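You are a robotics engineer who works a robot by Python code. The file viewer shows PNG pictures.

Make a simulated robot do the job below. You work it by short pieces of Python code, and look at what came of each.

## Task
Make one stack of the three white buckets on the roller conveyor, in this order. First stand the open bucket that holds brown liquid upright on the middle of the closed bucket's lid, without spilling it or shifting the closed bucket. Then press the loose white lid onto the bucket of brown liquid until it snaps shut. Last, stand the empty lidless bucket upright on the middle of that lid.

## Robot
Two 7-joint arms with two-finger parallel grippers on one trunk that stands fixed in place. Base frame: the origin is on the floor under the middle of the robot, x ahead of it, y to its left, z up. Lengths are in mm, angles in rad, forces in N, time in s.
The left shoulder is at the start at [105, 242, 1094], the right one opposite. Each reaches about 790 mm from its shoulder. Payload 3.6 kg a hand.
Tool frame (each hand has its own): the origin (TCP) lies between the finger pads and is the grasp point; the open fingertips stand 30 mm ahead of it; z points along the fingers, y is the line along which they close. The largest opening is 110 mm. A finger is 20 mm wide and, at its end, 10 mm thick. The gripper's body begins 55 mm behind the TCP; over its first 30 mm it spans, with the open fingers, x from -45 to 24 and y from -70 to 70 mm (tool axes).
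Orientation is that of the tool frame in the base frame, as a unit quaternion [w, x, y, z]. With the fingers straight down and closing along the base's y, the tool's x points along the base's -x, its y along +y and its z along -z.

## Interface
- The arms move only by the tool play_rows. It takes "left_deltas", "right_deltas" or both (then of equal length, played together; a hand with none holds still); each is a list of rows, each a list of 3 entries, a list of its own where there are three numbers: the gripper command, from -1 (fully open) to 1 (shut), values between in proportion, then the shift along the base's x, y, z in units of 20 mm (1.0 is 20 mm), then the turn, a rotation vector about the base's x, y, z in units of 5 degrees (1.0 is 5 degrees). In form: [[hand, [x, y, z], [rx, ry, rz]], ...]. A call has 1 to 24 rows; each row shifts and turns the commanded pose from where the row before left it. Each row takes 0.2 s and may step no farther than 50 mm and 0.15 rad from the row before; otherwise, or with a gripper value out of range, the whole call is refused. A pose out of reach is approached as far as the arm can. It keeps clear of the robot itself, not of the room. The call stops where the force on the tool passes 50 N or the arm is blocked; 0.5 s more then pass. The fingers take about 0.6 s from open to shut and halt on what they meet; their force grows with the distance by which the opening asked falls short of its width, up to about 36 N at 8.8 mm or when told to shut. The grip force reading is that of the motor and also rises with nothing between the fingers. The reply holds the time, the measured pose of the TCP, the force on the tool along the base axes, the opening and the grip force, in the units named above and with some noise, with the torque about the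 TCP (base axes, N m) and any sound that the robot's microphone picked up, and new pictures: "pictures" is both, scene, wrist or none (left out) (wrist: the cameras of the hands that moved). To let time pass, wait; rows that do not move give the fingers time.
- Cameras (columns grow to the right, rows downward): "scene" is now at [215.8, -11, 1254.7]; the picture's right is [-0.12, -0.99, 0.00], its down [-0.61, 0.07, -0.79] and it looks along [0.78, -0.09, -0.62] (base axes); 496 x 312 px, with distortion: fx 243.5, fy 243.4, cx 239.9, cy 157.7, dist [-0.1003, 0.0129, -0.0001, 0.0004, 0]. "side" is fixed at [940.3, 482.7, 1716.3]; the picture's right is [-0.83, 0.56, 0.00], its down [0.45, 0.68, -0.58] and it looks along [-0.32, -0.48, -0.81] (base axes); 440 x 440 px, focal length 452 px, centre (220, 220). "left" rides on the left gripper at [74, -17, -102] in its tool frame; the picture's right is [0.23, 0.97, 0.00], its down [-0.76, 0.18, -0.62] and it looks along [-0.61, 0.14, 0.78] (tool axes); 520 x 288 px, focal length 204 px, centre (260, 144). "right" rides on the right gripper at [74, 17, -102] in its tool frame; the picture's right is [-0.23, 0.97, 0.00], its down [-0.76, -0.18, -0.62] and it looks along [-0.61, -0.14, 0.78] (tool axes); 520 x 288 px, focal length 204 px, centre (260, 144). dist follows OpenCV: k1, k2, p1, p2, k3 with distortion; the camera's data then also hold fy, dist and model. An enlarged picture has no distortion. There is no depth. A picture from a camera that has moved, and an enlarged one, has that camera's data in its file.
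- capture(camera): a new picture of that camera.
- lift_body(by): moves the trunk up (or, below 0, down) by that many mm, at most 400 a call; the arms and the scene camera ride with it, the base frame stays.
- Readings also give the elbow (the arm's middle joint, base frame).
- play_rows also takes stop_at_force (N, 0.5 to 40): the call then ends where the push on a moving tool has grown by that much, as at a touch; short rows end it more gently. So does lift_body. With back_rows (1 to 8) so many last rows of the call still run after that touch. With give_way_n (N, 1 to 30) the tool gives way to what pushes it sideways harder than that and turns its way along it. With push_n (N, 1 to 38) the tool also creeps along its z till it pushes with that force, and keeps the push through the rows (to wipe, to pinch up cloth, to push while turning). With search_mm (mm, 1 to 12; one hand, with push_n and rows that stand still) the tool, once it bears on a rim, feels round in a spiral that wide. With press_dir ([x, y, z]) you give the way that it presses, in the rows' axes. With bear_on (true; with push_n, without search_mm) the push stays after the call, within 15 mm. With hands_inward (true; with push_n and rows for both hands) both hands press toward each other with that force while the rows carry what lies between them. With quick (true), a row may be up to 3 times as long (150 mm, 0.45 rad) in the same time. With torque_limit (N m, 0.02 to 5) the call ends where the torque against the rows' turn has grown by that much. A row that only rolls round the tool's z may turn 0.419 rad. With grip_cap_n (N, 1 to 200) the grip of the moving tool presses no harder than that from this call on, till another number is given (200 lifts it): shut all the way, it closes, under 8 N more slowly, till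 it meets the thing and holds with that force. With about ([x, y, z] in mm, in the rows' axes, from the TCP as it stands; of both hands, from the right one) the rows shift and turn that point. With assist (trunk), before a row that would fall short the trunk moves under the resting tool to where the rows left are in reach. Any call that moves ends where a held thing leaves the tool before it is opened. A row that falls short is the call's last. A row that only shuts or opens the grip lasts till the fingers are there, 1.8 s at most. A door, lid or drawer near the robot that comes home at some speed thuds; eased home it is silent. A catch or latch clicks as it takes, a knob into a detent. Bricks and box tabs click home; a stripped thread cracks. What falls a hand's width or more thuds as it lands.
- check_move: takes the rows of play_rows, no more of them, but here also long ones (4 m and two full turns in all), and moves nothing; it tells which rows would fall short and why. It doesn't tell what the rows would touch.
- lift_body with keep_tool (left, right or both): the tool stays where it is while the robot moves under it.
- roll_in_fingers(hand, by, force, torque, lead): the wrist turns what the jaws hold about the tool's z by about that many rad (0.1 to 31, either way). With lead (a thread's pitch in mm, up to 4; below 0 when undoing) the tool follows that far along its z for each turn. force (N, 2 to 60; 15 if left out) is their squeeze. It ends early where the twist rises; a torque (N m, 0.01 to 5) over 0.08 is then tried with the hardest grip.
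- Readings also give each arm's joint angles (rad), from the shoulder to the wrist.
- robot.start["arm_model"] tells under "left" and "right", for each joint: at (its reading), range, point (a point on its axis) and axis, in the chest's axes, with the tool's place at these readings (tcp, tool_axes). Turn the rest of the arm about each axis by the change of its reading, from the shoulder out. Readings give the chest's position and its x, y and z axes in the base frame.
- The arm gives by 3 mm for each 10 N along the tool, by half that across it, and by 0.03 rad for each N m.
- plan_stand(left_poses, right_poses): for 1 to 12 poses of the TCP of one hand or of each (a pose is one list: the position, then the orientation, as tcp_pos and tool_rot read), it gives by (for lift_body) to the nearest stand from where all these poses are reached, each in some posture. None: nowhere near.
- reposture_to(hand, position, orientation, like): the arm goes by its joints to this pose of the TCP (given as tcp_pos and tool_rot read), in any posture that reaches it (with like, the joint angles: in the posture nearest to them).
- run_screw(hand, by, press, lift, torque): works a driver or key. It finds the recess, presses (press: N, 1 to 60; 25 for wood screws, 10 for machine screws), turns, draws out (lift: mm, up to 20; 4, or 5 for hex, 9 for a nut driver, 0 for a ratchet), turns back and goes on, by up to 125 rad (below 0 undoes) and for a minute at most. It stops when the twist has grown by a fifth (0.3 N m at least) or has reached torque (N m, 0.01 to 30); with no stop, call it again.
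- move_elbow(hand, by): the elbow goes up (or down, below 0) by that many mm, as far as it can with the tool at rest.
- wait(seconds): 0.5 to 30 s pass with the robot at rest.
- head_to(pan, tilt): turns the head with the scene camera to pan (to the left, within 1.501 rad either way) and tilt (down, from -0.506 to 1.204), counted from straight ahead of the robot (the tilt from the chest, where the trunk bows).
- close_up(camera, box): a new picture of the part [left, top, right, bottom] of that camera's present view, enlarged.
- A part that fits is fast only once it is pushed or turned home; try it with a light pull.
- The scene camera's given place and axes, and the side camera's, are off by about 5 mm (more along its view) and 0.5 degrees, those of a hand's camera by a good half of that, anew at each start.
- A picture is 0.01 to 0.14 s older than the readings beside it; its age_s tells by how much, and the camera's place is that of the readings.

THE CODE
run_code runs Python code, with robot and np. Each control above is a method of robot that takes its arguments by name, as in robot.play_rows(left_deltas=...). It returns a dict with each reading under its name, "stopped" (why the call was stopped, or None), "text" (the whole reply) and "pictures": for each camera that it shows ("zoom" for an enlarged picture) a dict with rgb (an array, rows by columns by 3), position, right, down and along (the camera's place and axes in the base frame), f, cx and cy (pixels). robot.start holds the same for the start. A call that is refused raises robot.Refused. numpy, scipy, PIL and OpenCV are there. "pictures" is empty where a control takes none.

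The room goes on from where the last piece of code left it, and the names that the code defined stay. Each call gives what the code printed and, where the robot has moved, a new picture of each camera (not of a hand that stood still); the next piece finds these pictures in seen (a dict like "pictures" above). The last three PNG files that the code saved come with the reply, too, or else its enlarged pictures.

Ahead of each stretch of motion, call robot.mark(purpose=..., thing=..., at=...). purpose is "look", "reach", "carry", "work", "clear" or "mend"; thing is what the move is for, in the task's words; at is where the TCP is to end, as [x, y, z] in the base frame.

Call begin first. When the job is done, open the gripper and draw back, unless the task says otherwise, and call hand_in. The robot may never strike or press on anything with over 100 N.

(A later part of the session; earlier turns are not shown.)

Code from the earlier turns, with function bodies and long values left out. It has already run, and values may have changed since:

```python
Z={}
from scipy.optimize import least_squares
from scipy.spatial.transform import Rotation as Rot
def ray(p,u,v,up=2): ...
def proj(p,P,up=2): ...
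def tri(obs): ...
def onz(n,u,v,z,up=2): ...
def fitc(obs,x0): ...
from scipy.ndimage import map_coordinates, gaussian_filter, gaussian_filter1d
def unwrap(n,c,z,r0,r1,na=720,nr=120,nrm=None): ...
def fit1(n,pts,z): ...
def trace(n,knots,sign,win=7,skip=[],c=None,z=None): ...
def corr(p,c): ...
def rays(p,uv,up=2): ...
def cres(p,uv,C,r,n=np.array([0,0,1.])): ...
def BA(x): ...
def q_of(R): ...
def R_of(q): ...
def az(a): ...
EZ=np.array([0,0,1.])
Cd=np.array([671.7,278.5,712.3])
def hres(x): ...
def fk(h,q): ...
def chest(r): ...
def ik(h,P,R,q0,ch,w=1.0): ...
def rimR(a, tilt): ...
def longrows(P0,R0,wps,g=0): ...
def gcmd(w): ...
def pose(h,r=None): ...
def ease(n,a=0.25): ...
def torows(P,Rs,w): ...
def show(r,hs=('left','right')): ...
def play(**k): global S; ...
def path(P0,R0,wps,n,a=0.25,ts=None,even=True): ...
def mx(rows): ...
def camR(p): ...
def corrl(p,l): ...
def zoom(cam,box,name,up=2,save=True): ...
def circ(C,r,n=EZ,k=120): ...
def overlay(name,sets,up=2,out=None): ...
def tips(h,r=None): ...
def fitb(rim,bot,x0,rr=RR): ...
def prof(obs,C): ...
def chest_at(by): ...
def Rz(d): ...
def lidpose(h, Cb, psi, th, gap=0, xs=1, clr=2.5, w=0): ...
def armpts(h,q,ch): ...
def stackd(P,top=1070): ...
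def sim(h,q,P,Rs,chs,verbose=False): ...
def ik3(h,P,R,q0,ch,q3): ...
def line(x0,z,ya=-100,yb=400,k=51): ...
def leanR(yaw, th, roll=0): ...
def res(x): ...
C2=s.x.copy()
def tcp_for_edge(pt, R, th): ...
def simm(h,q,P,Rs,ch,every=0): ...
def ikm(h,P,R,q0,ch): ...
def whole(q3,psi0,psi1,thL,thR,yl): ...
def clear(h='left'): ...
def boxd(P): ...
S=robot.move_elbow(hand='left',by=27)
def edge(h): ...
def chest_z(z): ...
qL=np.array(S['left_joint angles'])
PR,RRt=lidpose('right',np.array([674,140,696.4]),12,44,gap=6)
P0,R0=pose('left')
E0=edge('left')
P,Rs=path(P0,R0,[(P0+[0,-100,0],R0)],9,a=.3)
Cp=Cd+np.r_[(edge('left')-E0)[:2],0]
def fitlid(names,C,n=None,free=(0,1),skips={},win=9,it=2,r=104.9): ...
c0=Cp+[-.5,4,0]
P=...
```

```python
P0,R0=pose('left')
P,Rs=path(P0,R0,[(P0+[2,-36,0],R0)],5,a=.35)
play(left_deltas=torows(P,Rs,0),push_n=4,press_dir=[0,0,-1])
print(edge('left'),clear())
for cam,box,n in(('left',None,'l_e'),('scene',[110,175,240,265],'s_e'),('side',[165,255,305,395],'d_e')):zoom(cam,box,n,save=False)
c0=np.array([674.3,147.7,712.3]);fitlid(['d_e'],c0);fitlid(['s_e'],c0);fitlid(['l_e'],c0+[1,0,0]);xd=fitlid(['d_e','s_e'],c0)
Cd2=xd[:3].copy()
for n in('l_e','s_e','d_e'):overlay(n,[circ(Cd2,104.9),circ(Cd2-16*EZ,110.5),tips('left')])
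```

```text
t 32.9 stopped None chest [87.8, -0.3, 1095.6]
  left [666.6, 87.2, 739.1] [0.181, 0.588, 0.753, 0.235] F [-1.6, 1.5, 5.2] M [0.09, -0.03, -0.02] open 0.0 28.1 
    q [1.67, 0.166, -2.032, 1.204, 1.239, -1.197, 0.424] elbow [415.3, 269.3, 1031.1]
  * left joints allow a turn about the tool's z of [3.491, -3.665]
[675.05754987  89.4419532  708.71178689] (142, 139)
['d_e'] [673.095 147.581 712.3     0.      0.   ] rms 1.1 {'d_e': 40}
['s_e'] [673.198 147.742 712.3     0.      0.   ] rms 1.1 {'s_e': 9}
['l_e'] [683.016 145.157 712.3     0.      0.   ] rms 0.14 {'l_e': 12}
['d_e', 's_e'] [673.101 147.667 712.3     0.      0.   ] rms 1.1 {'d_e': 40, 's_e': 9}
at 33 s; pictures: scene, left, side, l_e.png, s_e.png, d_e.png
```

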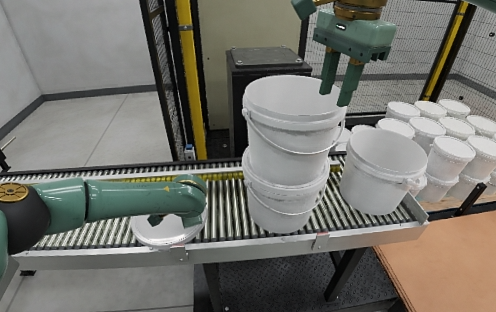

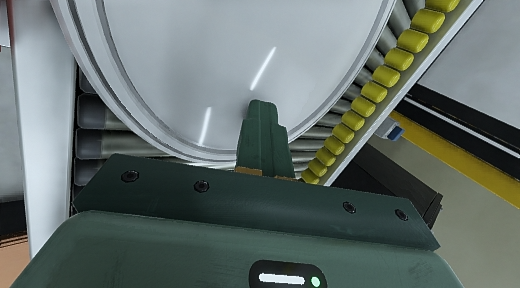

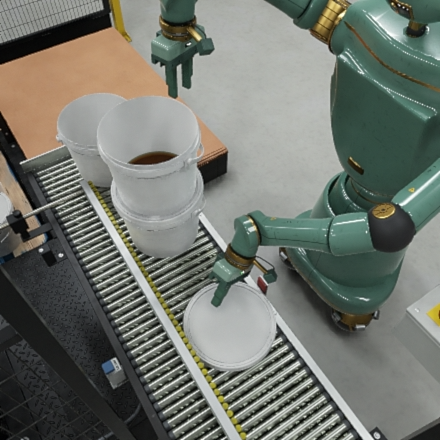

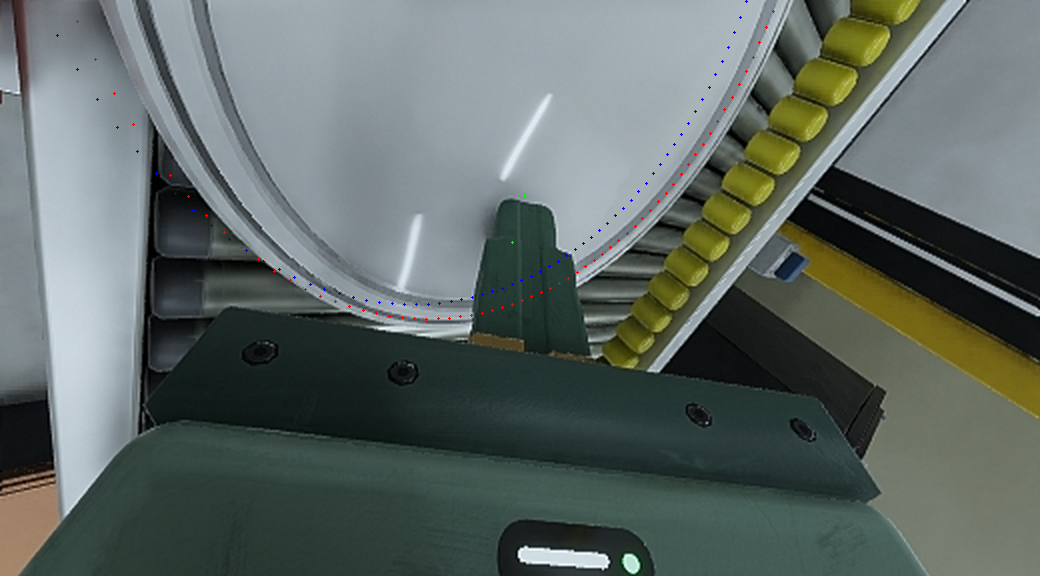

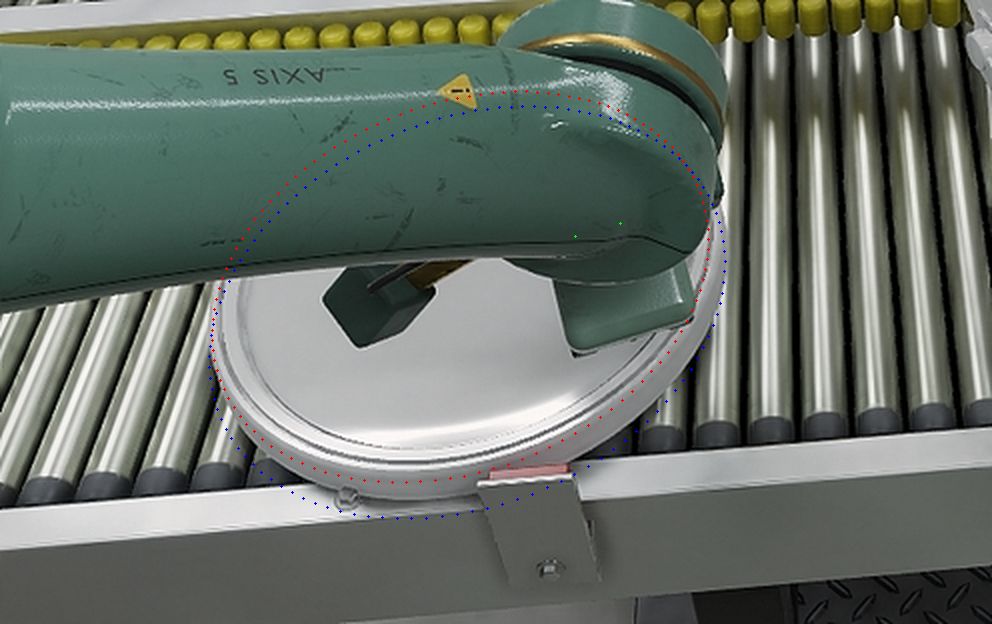

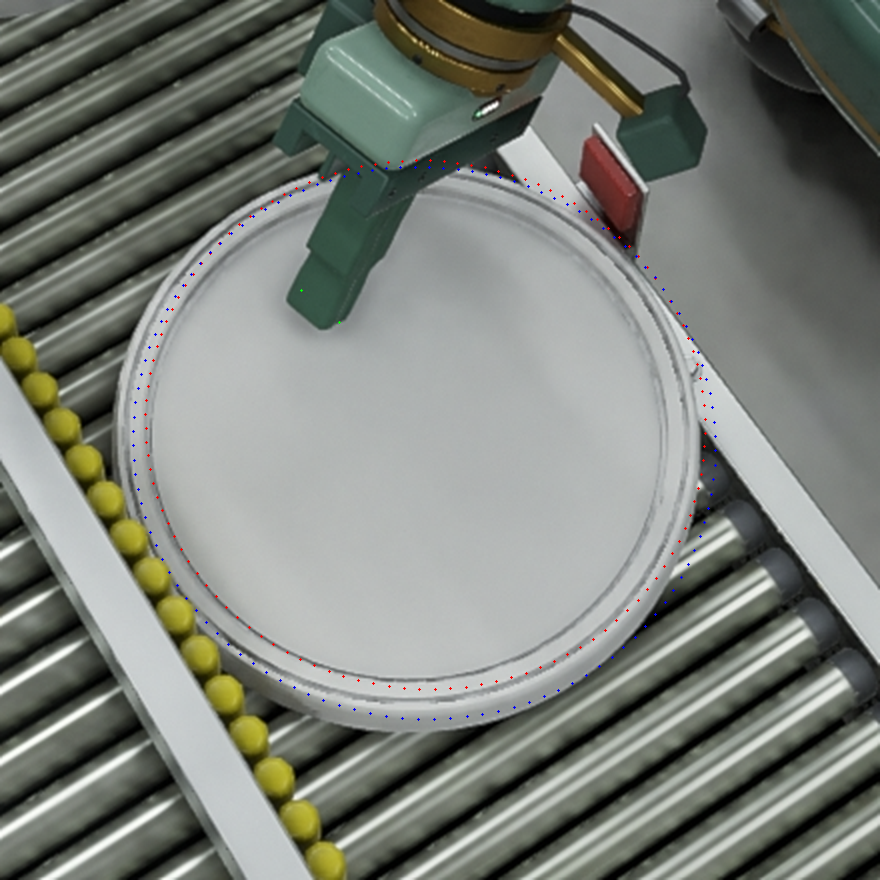

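```python
c0=np.array([681.5,146.5,712.3]);fitlid(['d_e'],c0);fitlid(['s_e'],c0);xd=fitlid(['d_e','s_e'],c0);Cd2=xd[:3].copy()
def lidpose(h,Cb,psi,th,gap=0,clr=2.5,roll=4):
    s=1 if h=='left' else -1;t=np.radians(th)
    z=np.array([np.sin(t),0,-np.cos(t)]);x=np.array([0,1,0.]);R=np.c_[x,np.cross(z,x),z]
    hc=clr+10*np.sin(t)
    tip=np.array([(14-hc)*np.tan(t),s*10,hc-14]);Q=Rot.from_rotvec([s*np.radians(roll),0,0]).as_matrix()
    P=Q@(tip-30*z)+[0,s*(110+gap),14]
    return Cb+Rz(psi)@P,Rz(psi)@Q@R
Lb=np.r_[Cd2[:2],696.4]
qL=np.array(S['left_joint angles']);qR=np.array(S['right_joint angles'])
for by in(15,30):
  c_=chest_z(S['chest position'][2]+by)
  for psi,thL,thR in((10,28,38),(14,28,38),(14,30,42),(18,28,40)):
    TL=lidpose('left',Lb,psi,thL,gap=6);P0,R0=pose('left')
    P,Rs=path(P0+by*EZ,R0,[(TL[0]+35*EZ,TL[1]),TL],14,a=.01);o=simm('left',qL,P,Rs,c_)
    TR=lidpose('right',Lb,psi,thR,gap=6);P0,R0=pose('right')
    P,Rs=path(P0+by*EZ,R0,[(np.array([590,-60,1135]),leanR(18,15,90)),(np.array([650,45,1030]),TR[1]),(TR[0]+[0,3,100],TR[1]),TR],20,a=.01);oR=simm('right',qR,P,Rs,c_)
    print(by,psi,thL,thR,'L box',round(o[-1][3]),o[-1][0].round(2),'| right',oR[-1][0].round(2),round(oR[-1][1],1),round(min(x[4] for x in oR)))
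    P,Rs=path(Lb,Rz(psi),[(Lb+[-5,20,60],Rz(psi)),(np.array([672,160,1000]),Rz(psi)),(np.array([671,60,1100]),Rz(psi)),(np.r_[C2[:2],1085],Rz(psi))],16,a=.01)
    for h,th,o_ in(('left',thL,o),('right',thR,oR)):
        T_=[lidpose(h,p,psi,th) for p in P];o2=simm(h,o_[-1][0],[t[0] for t in T_],[t[1] for t in T_],c_);print('      stack',h,o2[-1][0].round(2),round(max(x[1] for x in o2),1),round(min(x[4] for x in o2)))
```

```text
['d_e'] [681.579 146.799 712.3     0.      0.   ] rms 0.21 {'d_e': 81}
['s_e'] [681.741 146.725 712.3     0.      0.   ] rms 0.18 {'s_e': 42}
['d_e', 's_e'] [681.607 146.761 712.3     0.      0.   ] rms 0.22 {'d_e': 80, 's_e': 41}
15 10 28 38 L box 66 [ 1.67  0.57 -2.09  1.34  1.26 -0.97  0.01] | right [ 1.44 -0.11 -1.83  0.74 -2.58  0.94 -0.71] 0.0 74
      stack left [ 2.29 -0.33 -1.9   0.61  2.35 -1.82  0.04] 0.0 100
      stack right [ 2.19  0.82 -1.66  1.44 -2.1   1.46 -1.54] 0.0 84
15 14 28 38 L box 68 [ 1.67  0.57 -2.1   1.37  1.25 -1.03  0.13] | right [ 1.43 -0.12 -1.79  0.67 -2.53  0.87 -0.84] 0.0 66
      stack left [ 2.29 -0.35 -1.91  0.6   2.37 -1.87  0.14] 0.0 100
      stack right [ 2.16  0.81 -1.63  1.38 -2.05  1.44 -1.65] 0.0 78
15 14 30 42 L box 67 [ 1.68  0.57 -2.11  1.4   1.19 -1.03  0.19] | right [ 1.42 -0.08 -1.81  0.76 -2.67  0.84 -0.68] 0.0 68
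      stack left [ 2.31 -0.32 -1.91  0.68  2.33 -1.84  0.17] 0.0 98
      stack right [ 2.14  0.86 -1.61  1.46 -2.08  1.36 -1.58] 0.0 80
15 18 28 40 L box 70 [ 1.68  0.56 -2.1   1.4   1.26 -1.09  0.25] | right [ 1.41 -0.11 -1.75  0.65 -2.52  0.78 -0.9 ] 0.0 58
      stack left [ 2.3  -0.37 -1.91  0.58  2.4  -1.93  0.23] 0.0 100
      stack right [ 2.12  0.82 -1.59  1.36 -2.02  1.39 -1.72] 0.0 72
30 10 28 38 L box 73 [ 1.62  0.54 -2.1   1.27  1.25 -0.93 -0.01] | right [ 1.38 -0.17 -1.82  0.6  -2.55  0.87 -0.76] 0.0 76
      stack left [ 2.24 -0.32 -1.91  0.62  2.31 -1.79  0.04] 0.0 100
      stack right [ 2.14  0.83 -1.67  1.44 -2.1   1.42 -1.52] 0.0 84
30 14 28 38 L box 77 [ 1.62  0.54 -2.1   1.31  1.24 -0.99  0.11] | right [ 1.36 -0.19 -1.77  0.51 -2.48  0.79 -0.91] 0.0 69
      stack left [ 2.24 -0.34 -1.91  0.62  2.34 -1.84  0.14] 0.0 100
      stack right [ 2.11  0.81 -1.64  1.38 -2.05  1.4  -1.63] 0.0 81
30 14 30 42 L box 75 [ 1.62  0.54 -2.12  1.33  1.17 -0.99  0.18] | right [ 1.36 -0.13 -1.8   0.63 -2.63  0.77 -0.72] 0.0 71
      stack left [ 2.26 -0.32 -1.92  0.69  2.3  -1.81  0.17] 0.0 98
      stack right [ 2.09  0.86 -1.62  1.46 -2.08  1.32 -1.56] 0.0 80
30 18 28 40 L box 79 [ 1.63  0.53 -2.11  1.34  1.24 -1.05  0.23] | right [ 1.34 -0.19 -1.73  0.46 -2.45  0.69 -1.  ] 0.0 62
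      stack left [ 2.25 -0.37 -1.91  0.6   2.36 -1.89  0.24] 0.0 100
      stack right [ 2.08  0.82 -1.61  1.36 -2.01  1.34 -1.71] 0.0 74
at 33 s; pictures: none, as the robot has not moved
```

```python
PSI=12;THL=32;THR=41
TL=lidpose('left',Lb,PSI,THL,gap=5);TR=lidpose('right',Lb,PSI,THR,gap=5)
robot.mark(purpose='reach',thing='loose white lid',at=TR[0].tolist())
S=robot.lift_body(by=20);show(S)
n=21
PLh,RLs=path(*pose('left'),[(pose('left')[0]+[-3,50,22],TL[1]),(TL[0]+[0,-25,45],TL[1]),(TL[0]+28*EZ,TL[1])],n,a=.2)
PRh,RRs=path(*pose('right'),[(np.array([590,-60,1140]),leanR(18,15,90)),(np.array([655,52,1035]),TR[1]),(TR[0]+[-6,16,110],TR[1]),(TR[0]+[0,2,28],TR[1])],n,a=.2)
lr=torows(PLh,RLs,0);rr=torows(PRh,RRs,np.maximum(0,np.linspace(30,-70,n)))
print(mx(lr),mx(rr));ck=robot.check_move(left_deltas=lr,right_deltas=rr)['text'];print(ck)
oL=simm('left',np.array(S['left_joint angles']),PLh,RLs,chest(S));oR=simm('right',np.array(S['right_joint angles']),PRh,RRs,chest(S))
camR_=np.array([p+R@[85,17,-112] for p,R in zip(PRh,RRs)]);bodyL=np.array([p+R@[-20,0,-85] for p,R in zip(PLh,RLs)])
print(min(x[3] for x in oL),min(x[4] for x in oR),np.linalg.norm(camR_-bodyL,axis=1).round())
if ck=='every row is in reach' and np.linalg.norm(camR_-bodyL,axis=1).min()>120:
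    play(left_deltas=lr,right_deltas=rr);print(clear('left'),clear('right'))
    zoom('side',[130,160,440,440],'d_f');zoom('scene',[90,120,310,270],'s_f')
```

```text
t 33.9 stopped None chest [80.0, 0.1, 1114.6]
  left [668.5, 87.6, 756.8] [0.179, 0.589, 0.753, 0.232] F [-0.1, 0.5, 0.2] M [0.0, 0.03, 0.0] open 0.0 28.2 
    q [1.278, 0.194, -1.365, 1.147, 0.925, -1.487, 0.164] elbow [373.9, 275.3, 964.7]
  right [567.1, -214.0, 1141.7] [0.021, 0.581, 0.813, 0.029] F [0.4, -0.2, -0.4] M [0.01, 0.04, 0.0] open 34.2 0.1 
    q [2.423, 0.576, -1.873, 1.346, -1.806, 2.072, -1.873] elbow [328.3, -389.6, 1270.1]
(np.float64(10.9), np.float64(0.018)) (np.float64(36.8), np.float64(0.093))
every row is in reach
9.553588071123407 79.28335847134375 [473. 471. 463. 452. 440. 428. 418. 405. 387. 365. 339. 308. 273. 238. 205. 175. 149. 131. 124. 125. 129. 131.]
t 37.5 stopped stopped in row 13 (left hand): the arm was blocked (forearm on something outside); the commanded pose is now the measured one chest [79.5, 0.9, 1114.5]
  left [655.1, 157.7, 784.3] [0.149, 0.615, 0.738, 0.234] F [1.7, 0.4, 0.5] M [0.01, 0.01, -0.01] open 0.0 28.6 
    q [1.286, 0.401, -1.311, 1.367, 1.045, -1.604, 0.077] elbow [360.7, 337.6, 969.5]
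  right [643.9, 42.7, 1059.0] [0.23, 0.584, 0.741, 0.237] F [-0.1, -0.3, 0.5] M [-0.02, -0.05, 0.0] open 0.0 28.4 
    q [2.145, 0.058, -1.761, 1.295, -2.218, 1.438, -0.895] elbow [395.7, -232.7, 1215.7]
  * left joints allow a turn about the tool's z of [3.316, -3.84]
  * right joints allow a turn about the tool's z of [4.189, -2.269]
  * the left forearm leant on something, up to 60 N 
  * hardest press of base, trunk or arm so far 59 N
  * stops so far 1
  * stopped in row 13 (left hand) the arm was blocked (forearm on something outside); the commanded pose is now the measured one
(51, 206) (404, 112)
at 38 s; hardest press of base, trunk or arm so far: 59 N; pictures: scene, right, left, side, d_f.png, s_f.png
```

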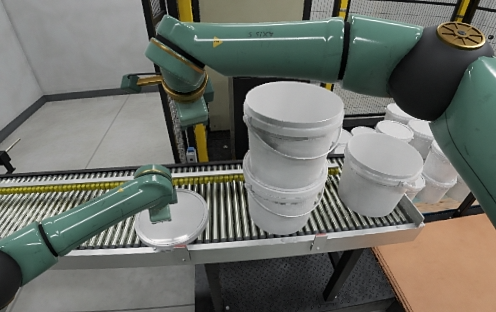

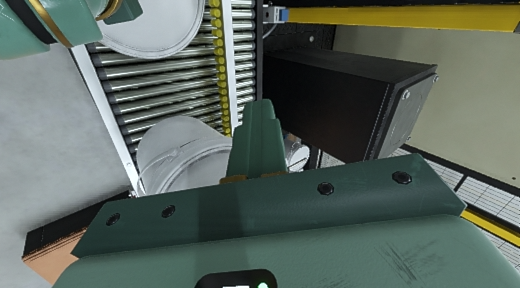

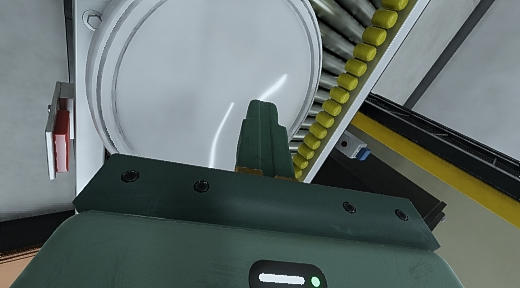

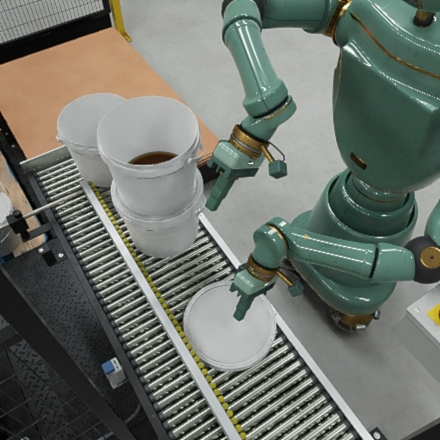

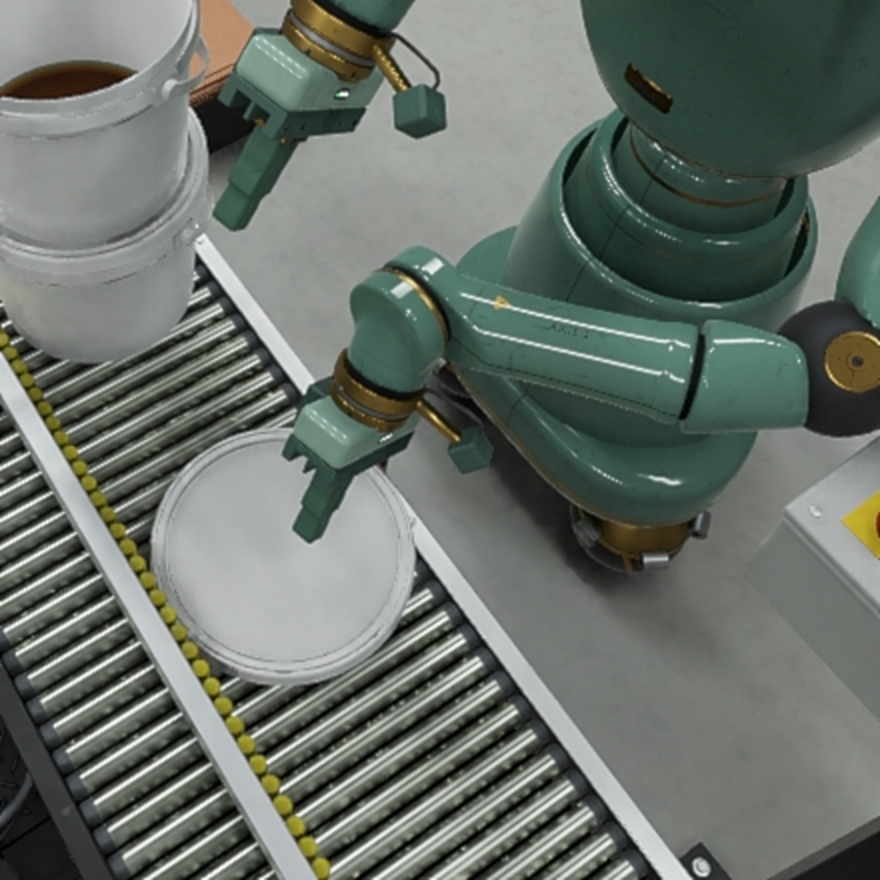

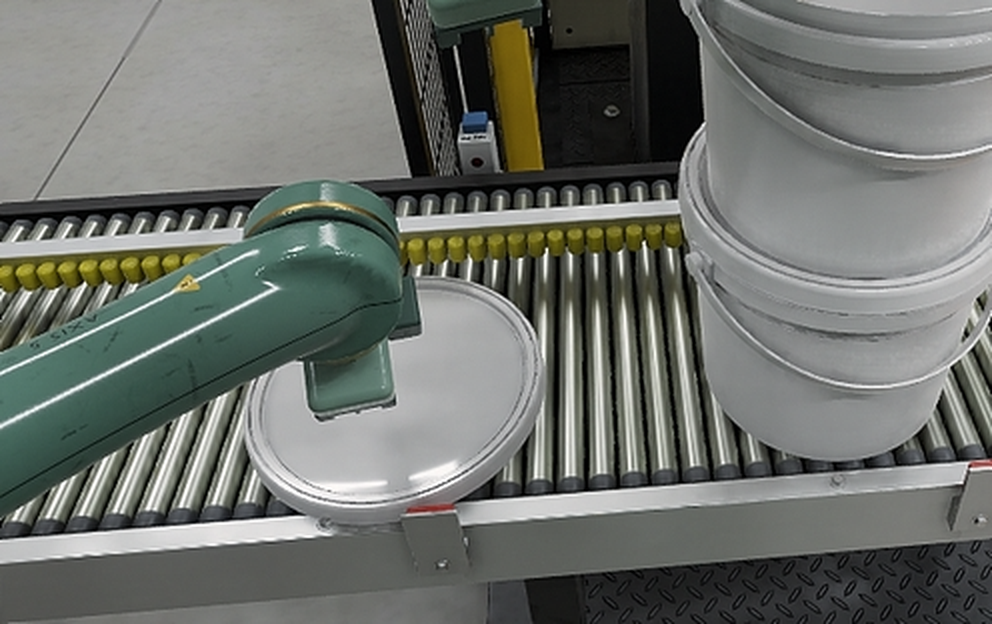

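```python
zoom('side',[340,270,440,390],'d_box2')
ch=chest(S);qL=np.array(S['left_joint angles']);qR=np.array(S['right_joint angles'])
q=qL.copy()
for q3 in(-1.31,-1.2,-1.0,-0.8,-0.6,-0.4,-0.2,0):
    q,e,el=ik3('left',*pose('left'),q,ch,q3);print('now',q3,q.round(2),round(e,1),el,boxd(armpts('left',q,ch)).min().round())
    if q3>=-.6:
        P,Rs=path(*pose('left'),[(TL[0]+35*EZ,TL[1]),TL],12,a=.01);o=simm('left',q,P,Rs,ch,99)
        P,Rs=path(Lb,Rz(PSI),[(Lb+[-5,20,60],Rz(PSI)),(np.array([672,160,1000]),Rz(PSI)),(np.array([671,60,1100]),Rz(PSI)),(np.r_[C2[:2],1085],Rz(PSI))],20,a=.01)
        T_=[lidpose('left',p,PSI,THL) for p in P];o2=simm('left',o[-1][0],[t[0] for t in T_],[t[1] for t in T_],ch,2 if q3 in(-.4,-.2) else 99)
```

```text
now -1.31 [ 1.29  0.4  -1.31  1.36  1.05 -1.61  0.08] 0.0 [363. 338. 972.] 52.0
now -1.2 [ 1.22  0.38 -1.2   1.36  1.   -1.65  0.04] 0.0 [356. 333. 957.] 55.0
now -1.0 [ 1.1   0.32 -1.    1.36  0.9  -1.73 -0.05] 0.0 [342. 319. 930.] 69.0
now -0.8 [ 1.    0.24 -0.8   1.36  0.77 -1.78 -0.16] 0.0 [328. 298. 905.] 90.0
now -0.6 [ 0.91  0.14 -0.6   1.36  0.62 -1.81 -0.3 ] 0.0 [314. 269. 885.] 119.0
left [655. 158. 784.] [ 0.91  0.14 -0.6   1.36  0.62 -1.81 -0.3 ] 0.0 [314. 269. 885.] box 119 stack 206
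left [644. 265. 730.] [ 0.79  0.36 -0.55  1.38  0.64 -1.55 -0.47] 0.0 [279. 339. 874.] box 49 stack 311
left [645. 260. 730.] [ 0.8   0.35 -0.56  1.37  0.64 -1.56 -0.46] 0.0 [281. 336. 874.] box 52 stack 306
left [ 634.  -67. 1119.] [ 1.87 -0.39 -0.81  0.72  1.36 -2.39  0.28] 0.0 [ 376.  104. 1151.] box 234 stack 97
now -0.4 [ 0.84  0.01 -0.4   1.36  0.45 -1.8  -0.46] 0.0 [300. 233. 871.] 151.0
left [655. 158. 784.] [ 0.84  0.01 -0.4   1.36  0.45 -1.8  -0.46] 0.0 [300. 233. 871.] box 151 stack 206
left [644. 265. 730.] [ 0.72  0.23 -0.34  1.38  0.51 -1.58 -0.63] 0.0 [269. 304. 856.] box 84 stack 311
left [645. 260. 730.] [ 0.73  0.22 -0.34  1.37  0.5  -1.58 -0.62] 0.0 [271. 300. 856.] box 88 stack 306
left [640. 280. 796.] [ 0.75  0.23 -0.24  1.54  0.64 -1.84 -0.61] 0.0 [277. 306. 861.] box 82 stack 326
left [638. 280. 866.] [ 0.84  0.17 -0.16  1.64  0.74 -2.12 -0.55] 0.0 [299. 290. 875.] box 98 stack 326
left [637. 278. 936.] [ 0.96  0.07 -0.06  1.69  0.83 -2.42 -0.49] 0.0 [329. 263. 900.] box 125 stack 326
left [ 636.  275. 1006.] [ 1.12 -0.06  0.06  1.67  0.88 -2.7  -0.43] 0.0 [360. 226. 940.] box 159 stack 327
left [ 635.  258. 1072.] [ 1.31 -0.23  0.19  1.61  0.76 -2.86 -0.46] 0.0 [382. 176. 995.] box 202 stack 317
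left [ 635.  209. 1121.] [ 1.46 -0.39  0.24  1.51  0.58 -2.86 -0.46] 0.0 [ 383.  131. 1042.] box 222 stack 282
left [ 634.  142. 1134.] [ 1.48 -0.4   0.07  1.4   0.7  -2.86 -0.23] 9.3 [ 381.  123. 1049.] box 224 stack 226
left [ 634.   72. 1132.] [ 1.52 -0.4  -0.13  1.25  0.89 -2.86  0.04] 12.1 [ 381.  118. 1061.] box 226 stack 167
left [ 634.    2. 1128.] [ 1.63 -0.4  -0.36  1.05  1.17 -2.86  0.34] 2.3 [ 382.  112. 1091.] box 230 stack 123
left [ 634.  -67. 1119.] [ 1.86 -0.4  -0.78  0.72  1.32 -2.4   0.28] 0.0 [ 375.  102. 1149.] box 234 stack 97
now -0.2 [ 0.79 -0.14 -0.2   1.36  0.25 -1.76 -0.65] 0.0 [288. 193. 866.] 173.0
left [655. 158. 784.] [ 0.79 -0.14 -0.2   1.36  0.25 -1.76 -0.65] 0.0 [288. 193. 866.] box 173 stack 206
left [644. 265. 730.] [ 0.69  0.07 -0.12  1.38  0.35 -1.57 -0.81] 0.0 [264. 261. 845.] box 127 stack 311
left [645. 260. 730.] [ 0.69  0.06 -0.13  1.37  0.34 -1.57 -0.8 ] 0.0 [265. 258. 846.] box 130 stack 306
left [640. 280. 796.] [ 0.73  0.04 -0.03  1.54  0.45 -1.83 -0.81] 0.0 [274. 255. 852.] box 133 stack 326
left [638. 280. 866.] [ 0.82 -0.03  0.05  1.64  0.51 -2.09 -0.79] 0.0 [299. 235. 870.] box 145 stack 326
left [637. 278. 936.] [ 0.97 -0.12  0.13  1.69  0.55 -2.34 -0.76] 0.0 [330. 209. 902.] box 165 stack 326
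left [ 636.  275. 1006.] [ 1.14 -0.21  0.21  1.67  0.55 -2.55 -0.73] 0.0 [359. 184. 948.] box 189 stack 327
left [ 635.  258. 1072.] [ 1.33 -0.31  0.28  1.61  0.51 -2.7  -0.67] 0.0 [ 379.  156. 1002.] box 209 stack 310
left [ 635.  209. 1121.] [ 1.46 -0.4   0.26  1.51  0.52 -2.82 -0.51] 0.0 [ 382.  128. 1044.] box 222 stack 282
left [ 634.  142. 1134.] [ 1.48 -0.4   0.07  1.4   0.7  -2.86 -0.23] 9.3 [ 381.  123. 1049.] box 224 stack 226
left [ 634.   72. 1132.] [ 1.52 -0.4  -0.13  1.25  0.89 -2.86  0.04] 12.1 [ 381.  118. 1061.] box 226 stack 167
left [ 634.    2. 1128.] [ 1.63 -0.4  -0.36  1.05  1.17 -2.86  0.34] 2.3 [ 382.  112. 1091.] box 230 stack 123
left [ 634.  -67. 1119.] [ 1.86 -0.4  -0.78  0.72  1.32 -2.4   0.28] 0.0 [ 375.  102. 1149.] box 234 stack 97
now 0 [ 0.77 -0.3  -0.    1.36  0.04 -1.67 -0.84] 0.0 [280. 152. 872.] 192.0
left [655. 158. 784.] [ 0.77 -0.3  -0.    1.36  0.04 -1.67 -0.84] 0.0 [280. 152. 872.] box 192 stack 206
left [644. 265. 730.] [ 0.68 -0.1   0.09  1.38  0.18 -1.53 -1.01] 0.0 [263. 216. 845.] box 160 stack 311
left [645. 260. 730.] [ 0.69 -0.1   0.09  1.37  0.17 -1.52 -1.  ] 0.0 [264. 213. 846.] box 162 stack 306
left [ 634.  -67. 1119.] [ 1.86 -0.4  -0.78  0.72  1.32 -2.4   0.28] 0.0 [ 375.  102. 1149.] box 234 stack 97
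at 38 s; hardest press of base, trunk or arm so far: 59 N; pictures: d_box2.png
```

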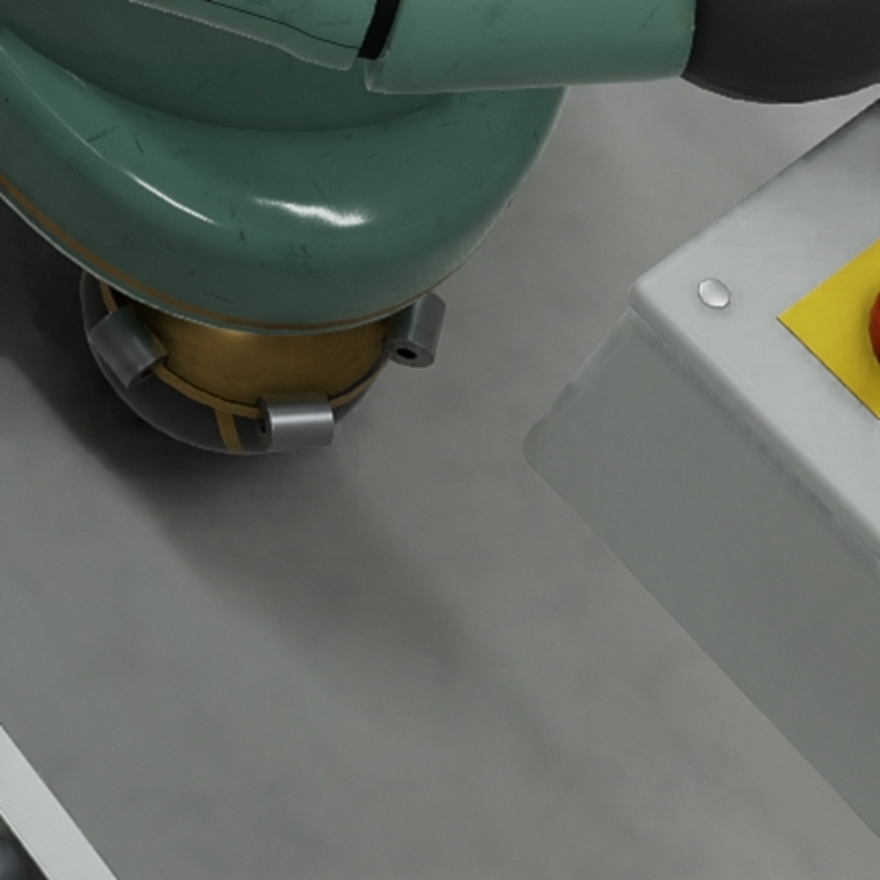

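```python
P0,R0=pose('left')
robot.mark(purpose='mend',thing='left forearm at the control box',at=(P0+[0,-25,0]).tolist())
P,Rs=path(P0,R0,[(P0+[0,-25,0],R0)],3,a=.3)
play(left_deltas=torows(P,Rs,0));print(clear())
q=np.array(S['left_joint angles']);cs=[]
for q3 in np.linspace(q[2],-2.15,8):
    q,e,el=ik3('left',*pose('left'),q,chest(S),q3);cs.append(boxd(armpts('left',q,chest(S))).min())
print(np.round(cs),el)
if S['stopped'] is None and min(cs)>62:
    S=robot.move_elbow(hand='left',by=float(el[2]-S['left_elbow'][2]));show(S);print(clear())
```

```text
t 38.6 stopped None chest [79.5, 0.6, 1114.7]
  left [654.9, 134.2, 784.1] [0.149, 0.615, 0.739, 0.234] F [-0.7, -0.2, 0.0] M [-0.01, -0.01, 0.02] open 0.0 28.0 
    q [1.288, 0.344, -1.312, 1.337, 1.042, -1.635, 0.112] elbow [370.1, 317.4, 972.9]
  * left joints allow a turn about the tool's z of [3.316, -3.84]
  * hardest press of base, trunk or arm so far 59 N
  * stops so far 1
(68, 185)
[ 69.  71.  79.  91. 106. 122. 138. 157.] [ 406.  299. 1094.]
t 40.1 stopped None chest [79.6, 0.4, 1114.3]
  left [654.9, 133.7, 784.1] [0.15, 0.614, 0.738, 0.234] F [-0.3, 0.7, -0.5] M [-0.02, -0.01, -0.01] open 0.0 28.0 
    q [1.789, 0.267, -2.142, 1.34, 1.358, -1.161, 0.333] elbow [409.3, 301.2, 1093.8]
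  right [642.1, 44.7, 1060.7] [0.23, 0.583, 0.742, 0.237] F [-0.4, 0.2, 0.3] M [0.0, -0.01, -0.02] open 0.0 28.0 
    q [2.147, 0.052, -1.759, 1.292, -2.217, 1.44, -0.897] elbow [394.6, -230.0, 1214.5]
  * hardest press of base, trunk or arm so far 59 N
  * stops so far 1
(155, 184)
at 40 s; hardest press of base, trunk or arm so far: 59 N; pictures: scene, left, side
```

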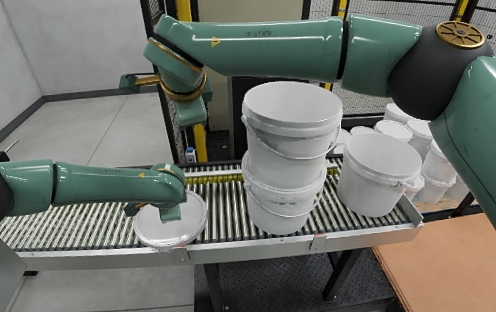

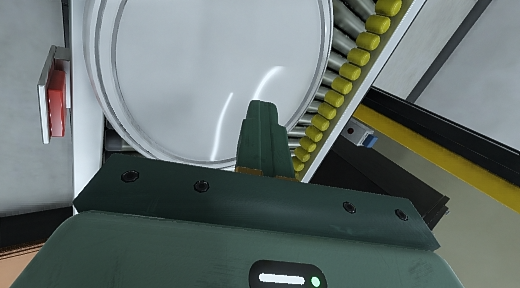

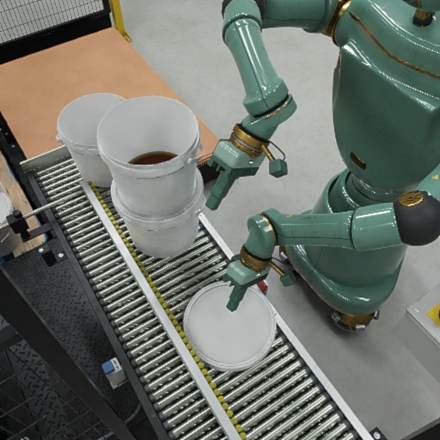

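```python
PSI=14;THL=30;THR=41;ROLL=5
TL=lidpose('left',Lb,PSI,THL,gap=4,roll=ROLL);TR=lidpose('right',Lb,PSI,THR,gap=4,roll=ROLL)
def guard(PL=None,RLs=None,PR=None,RRs=None,need=66):
    ok=True;ch=chest(S)
    if PL is not None:
        o=simm('left',np.array(S['left_joint angles']),PL,RLs,ch);c=[]
        for x,p,R in zip(o,PL,RLs):
            q=x[0] if x[0][2]>-2.12 else ik3('left',p,R,x[0],ch,-2.12)[0];c.append(boxd(armpts('left',q,ch)).min())
        print('guard L box',round(min(c)),'stack',round(min(x[4] for x in o)),'err',round(max(x[1] for x in o),1),o[-1][0].round(2));ok&=min(c)>=need
    if PR is not None:
        o=simm('right',np.array(S['right_joint angles']),PR,RRs,ch)
        print('guard R stack',round(min(x[4] for x in o)),'err',round(max(x[1] for x in o),1),o[-1][0].round(2));ok&=min(x[4] for x in o)>=62
    return ok
for q3 in(-2.12,-2.0):
    q,e,el=ik3('left',*TL,np.array(S['left_joint angles']),chest(S),q3);d=boxd(armpts('left',q,chest(S)));print(q3,el,d[14:30].round())
n=13
PLh,RLs=path(*pose('left'),[(TL[0]+[0,-22,48],TL[1]),(TL[0]+30*EZ,TL[1])],9,a=.3);PLh=np.vstack([PLh]+[PLh[-1]]*4);RLs+=[RLs[-1]]*4
PRh,RRs=path(*pose('right'),[(np.array([672,54,980]),TR[1]),(TR[0]+[-6,14,110],TR[1]),(TR[0]+[0,2,30],TR[1])],n,a=.25)
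lr=torows(PLh,RLs,0);rr=torows(PRh,RRs,0)
print(mx(lr),mx(rr));ck=robot.check_move(left_deltas=lr,right_deltas=rr)['text'];print(ck)
camR_=np.array([p+R@[85,17,-112] for p,R in zip(PRh,RRs)]);bodyL=np.array([p+R@[-20,0,-85] for p,R in zip(PLh,RLs)]);print(np.linalg.norm(camR_-bodyL,axis=1).round())
if guard(PLh,RLs,PRh,RRs) and ck=='every row is in reach' and np.linalg.norm(camR_-bodyL,axis=1).min()>115:
    robot.mark(purpose='reach',thing='loose white lid',at=TR[0].tolist())
    play(left_deltas=lr,right_deltas=rr);print(clear('left'),clear('right'),PLh[-1],PRh[-1])
    zoom('side',[130,160,440,440],'d_f');zoom('scene',[0,100,310,312],'s_f')
```

```text
-2.12 [ 375.  382. 1061.] [ 77.  77.  73.  74.  77.  75.  75.  79.  86.  96. 109. 123. 138. 153. 169. 185.]
-2.0 [ 368.  389. 1047.] [ 60.  60.  59.  62.  65.  64.  66.  73.  81.  93. 106. 121. 136. 152. 168. 185.]
(np.float64(19.5), np.float64(0.015)) (np.float64(29.3), np.float64(0.022))
every row is in reach
[303. 296. 276. 249. 221. 197. 177. 166. 160. 148. 135. 128. 126. 126.]
guard L box 83 stack 183 err 0.0 [ 1.79  0.55 -2.2   1.43  1.27 -1.03  0.2 ]
guard R stack 80 err 0.0 [ 1.52 -0.09 -1.92  0.81 -2.54  0.88 -0.68]
t 43.1 stopped None chest [79.4, 0.7, 1115.0]
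  left [641.7, 261.9, 761.4] [0.126, 0.602, 0.754, 0.229] F [-0.2, 0.1, 0.1] M [0.01, 0.04, -0.01] open 0.0 28.3 
    q [1.747, 0.567, -2.135, 1.431, 1.255, -1.072, 0.19] elbow [371.1, 387.6, 1084.5]
  right [697.4, 24.5, 758.2] [0.247, 0.563, 0.748, 0.251] F [0.2, 0.1, 0.0] M [0.0, 0.0, -0.01] open 0.0 27.9 
    q [1.52, -0.089, -1.925, 0.801, -2.529, 0.867, -0.679] elbow [392.4, -189.0, 1017.6]
  * left joints allow a turn about the tool's z of [3.316, -2.967]
  * right joints allow a turn about the tool's z of [3.84, -2.618]
  * hardest press of base, trunk or arm so far 59 N
  * stops so far 1
(85, 302) (395, 80) [641.11568642 262.67191323 760.67818936] [696.29212794  26.25509062 758.90607414]
at 43 s; hardest press of base, trunk or arm so far: 59 N; pictures: scene, right, left, side, d_f.png, s_f.png
```

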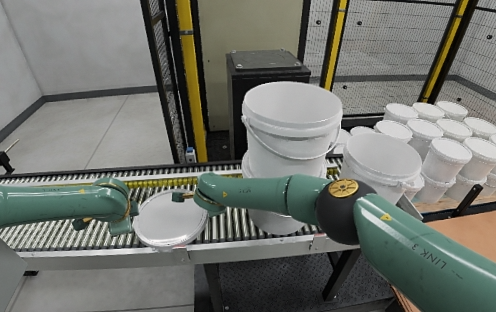

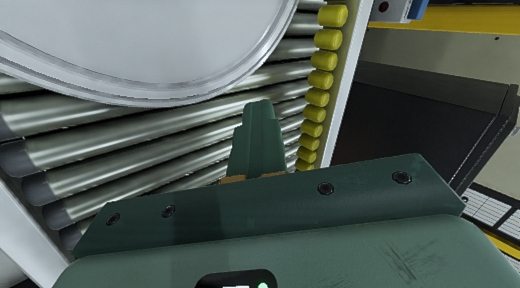

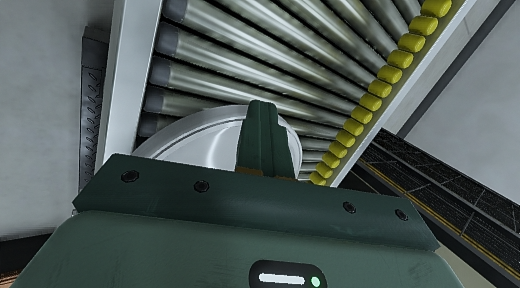

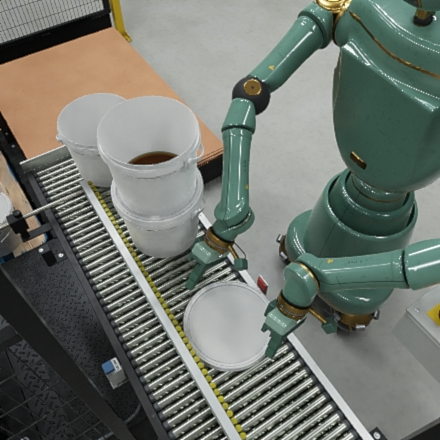

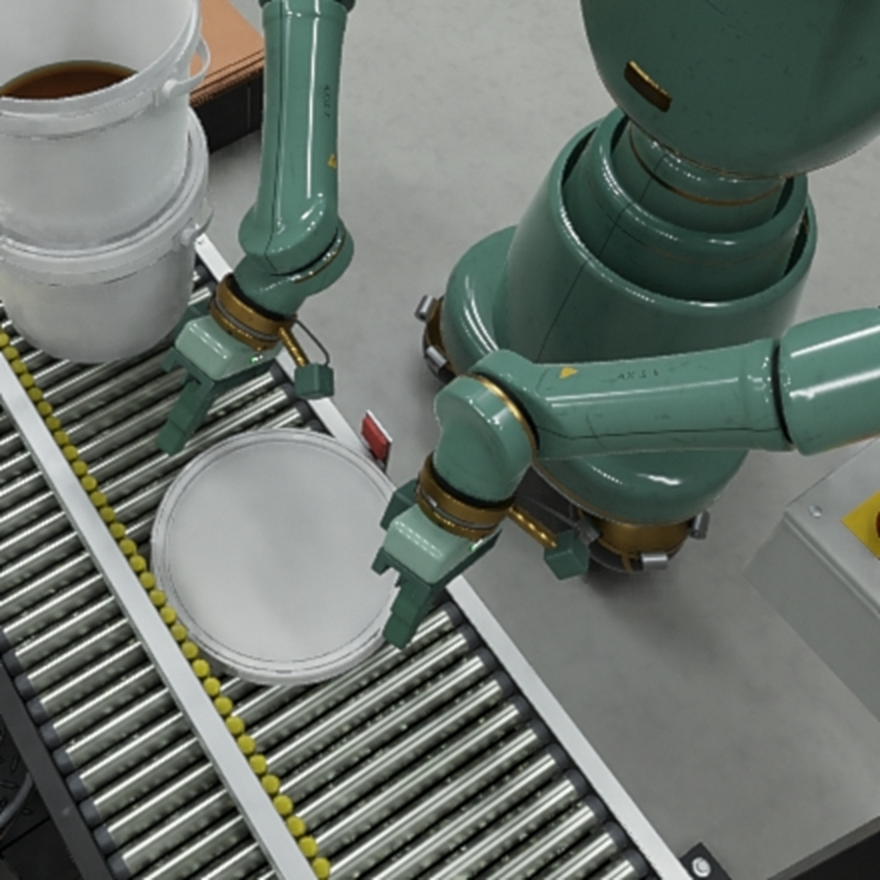

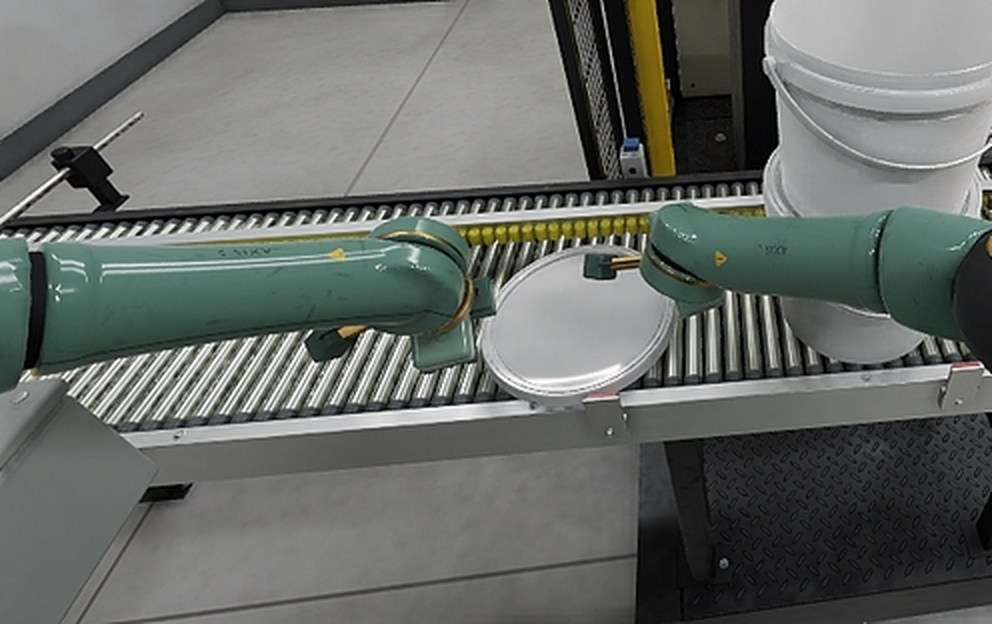

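```python
def tipbox(h,r=None):
    P,R=pose(h,r);t=np.linspace(-10,10,7)
    return np.array([P+R@v for a in t for v in([a,10,30],[a,-10,30],[10,a,30],[-10,a,30])])
zoom('side',[170,265,290,385],'d_g',save=False);fitlid(['d_g'],Cd2);overlay('d_g',[circ(Cd2,104.9),tipbox('left'),tipbox('right')])
zoom('right',None,'r_g',save=False);fitlid(['r_g'],Cd2);overlay('r_g',[circ(Cd2,104.9),circ(Cd2-16*EZ,110.5),tipbox('right')])
```

```text
['d_g'] [681.492 146.803 712.3     0.      0.   ] rms 0.16 {'d_g': 71}
['r_g'] [682.965 147.941 712.3     0.      0.   ] rms 0.18 {'r_g': 26}
at 43 s; hardest press of base, trunk or arm so far: 59 N; pictures: d_g.png, r_g.png
```

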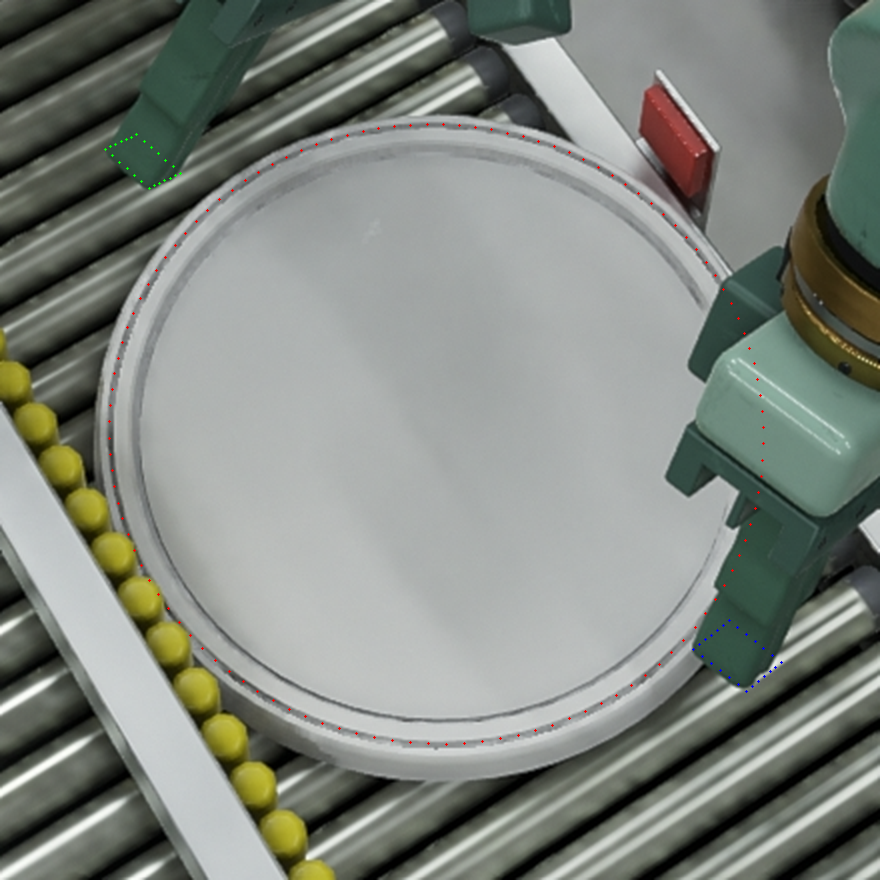

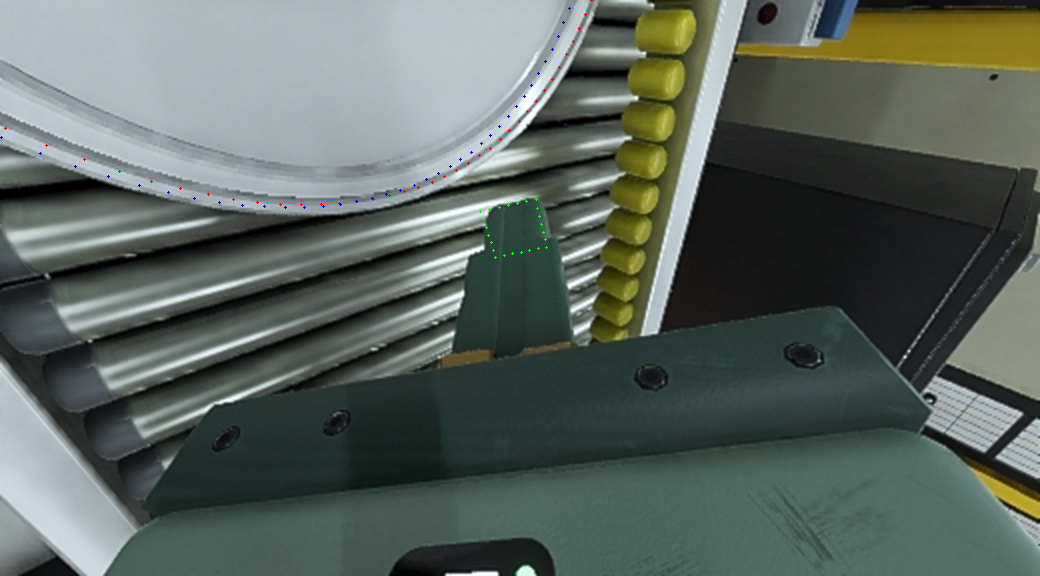

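```python
TL=lidpose('left',Lb,PSI,THL,gap=3,clr=3.5,roll=ROLL);TR=lidpose('right',Lb,PSI,THR,gap=3,clr=3.5,roll=ROLL)
PLh,RLs=path(*pose('left'),[TL],7,a=.25);PRh,RRs=path(*pose('right'),[TR],7,a=.25)
lr=torows(PLh,RLs,0);rr=torows(PRh,RRs,0);ck=robot.check_move(left_deltas=lr,right_deltas=rr)['text'];print(ck)
if guard(PLh,RLs,PRh,RRs) and ck=='every row is in reach':
    play(left_deltas=lr,right_deltas=rr,stop_at_force=4);print(clear('left'),clear('right'),PLh[-1],PRh[-1],edge('left'),edge('right'))
    zoom('side',[170,265,290,385],'d_g',save=False);fitlid(['d_g'],Cd2);overlay('d_g',[circ(Cd2,104.9),tipbox('left'),tipbox('right')])
```

```text
every row is in reach
guard L box 74 stack 301 err 0.0 [ 1.68  0.53 -2.14  1.36  1.21 -1.02  0.2 ]
guard R stack 78 err 0.0 [ 1.45 -0.13 -1.93  0.68 -2.53  0.8  -0.68]
t 44.9 stopped None chest [79.4, 0.6, 1115.0]
  left [639.5, 263.3, 731.9] [0.126, 0.602, 0.754, 0.23] F [0.2, -1.0, -0.3] M [0.0, 0.01, 0.01] open 0.0 28.0 
    q [1.677, 0.545, -2.133, 1.374, 1.196, -1.026, 0.199] elbow [376.8, 381.6, 1065.7]
  right [696.0, 25.5, 729.4] [0.248, 0.563, 0.747, 0.252] F [0.4, -0.1, 0.2] M [0.01, 0.01, -0.01] open 0.0 28.3 
    q [1.447, -0.133, -1.927, 0.684, -2.534, 0.798, -0.681] elbow [382.2, -174.2, 999.5]
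  * left joints allow a turn about the tool's z of [3.316, -2.967]
  * right joints allow a turn about the tool's z of [3.84, -2.618]
  * hardest press of base, trunk or arm so far 59 N
  * stops so far 1
(74, 304) (395, 79) [640.8184927  261.47737698 731.67438406] [695.18565596  25.0996537  729.90226883] [645.01095533 267.464466   701.04085882] [708.46679454  26.02680738 700.3431332 ]
['d_g'] [681.513 146.784 712.3     0.      0.   ] rms 0.16 {'d_g': 75}
at 45 s; hardest press of base, trunk or arm so far: 59 N; pictures: scene, right, left, side, d_g.png
```

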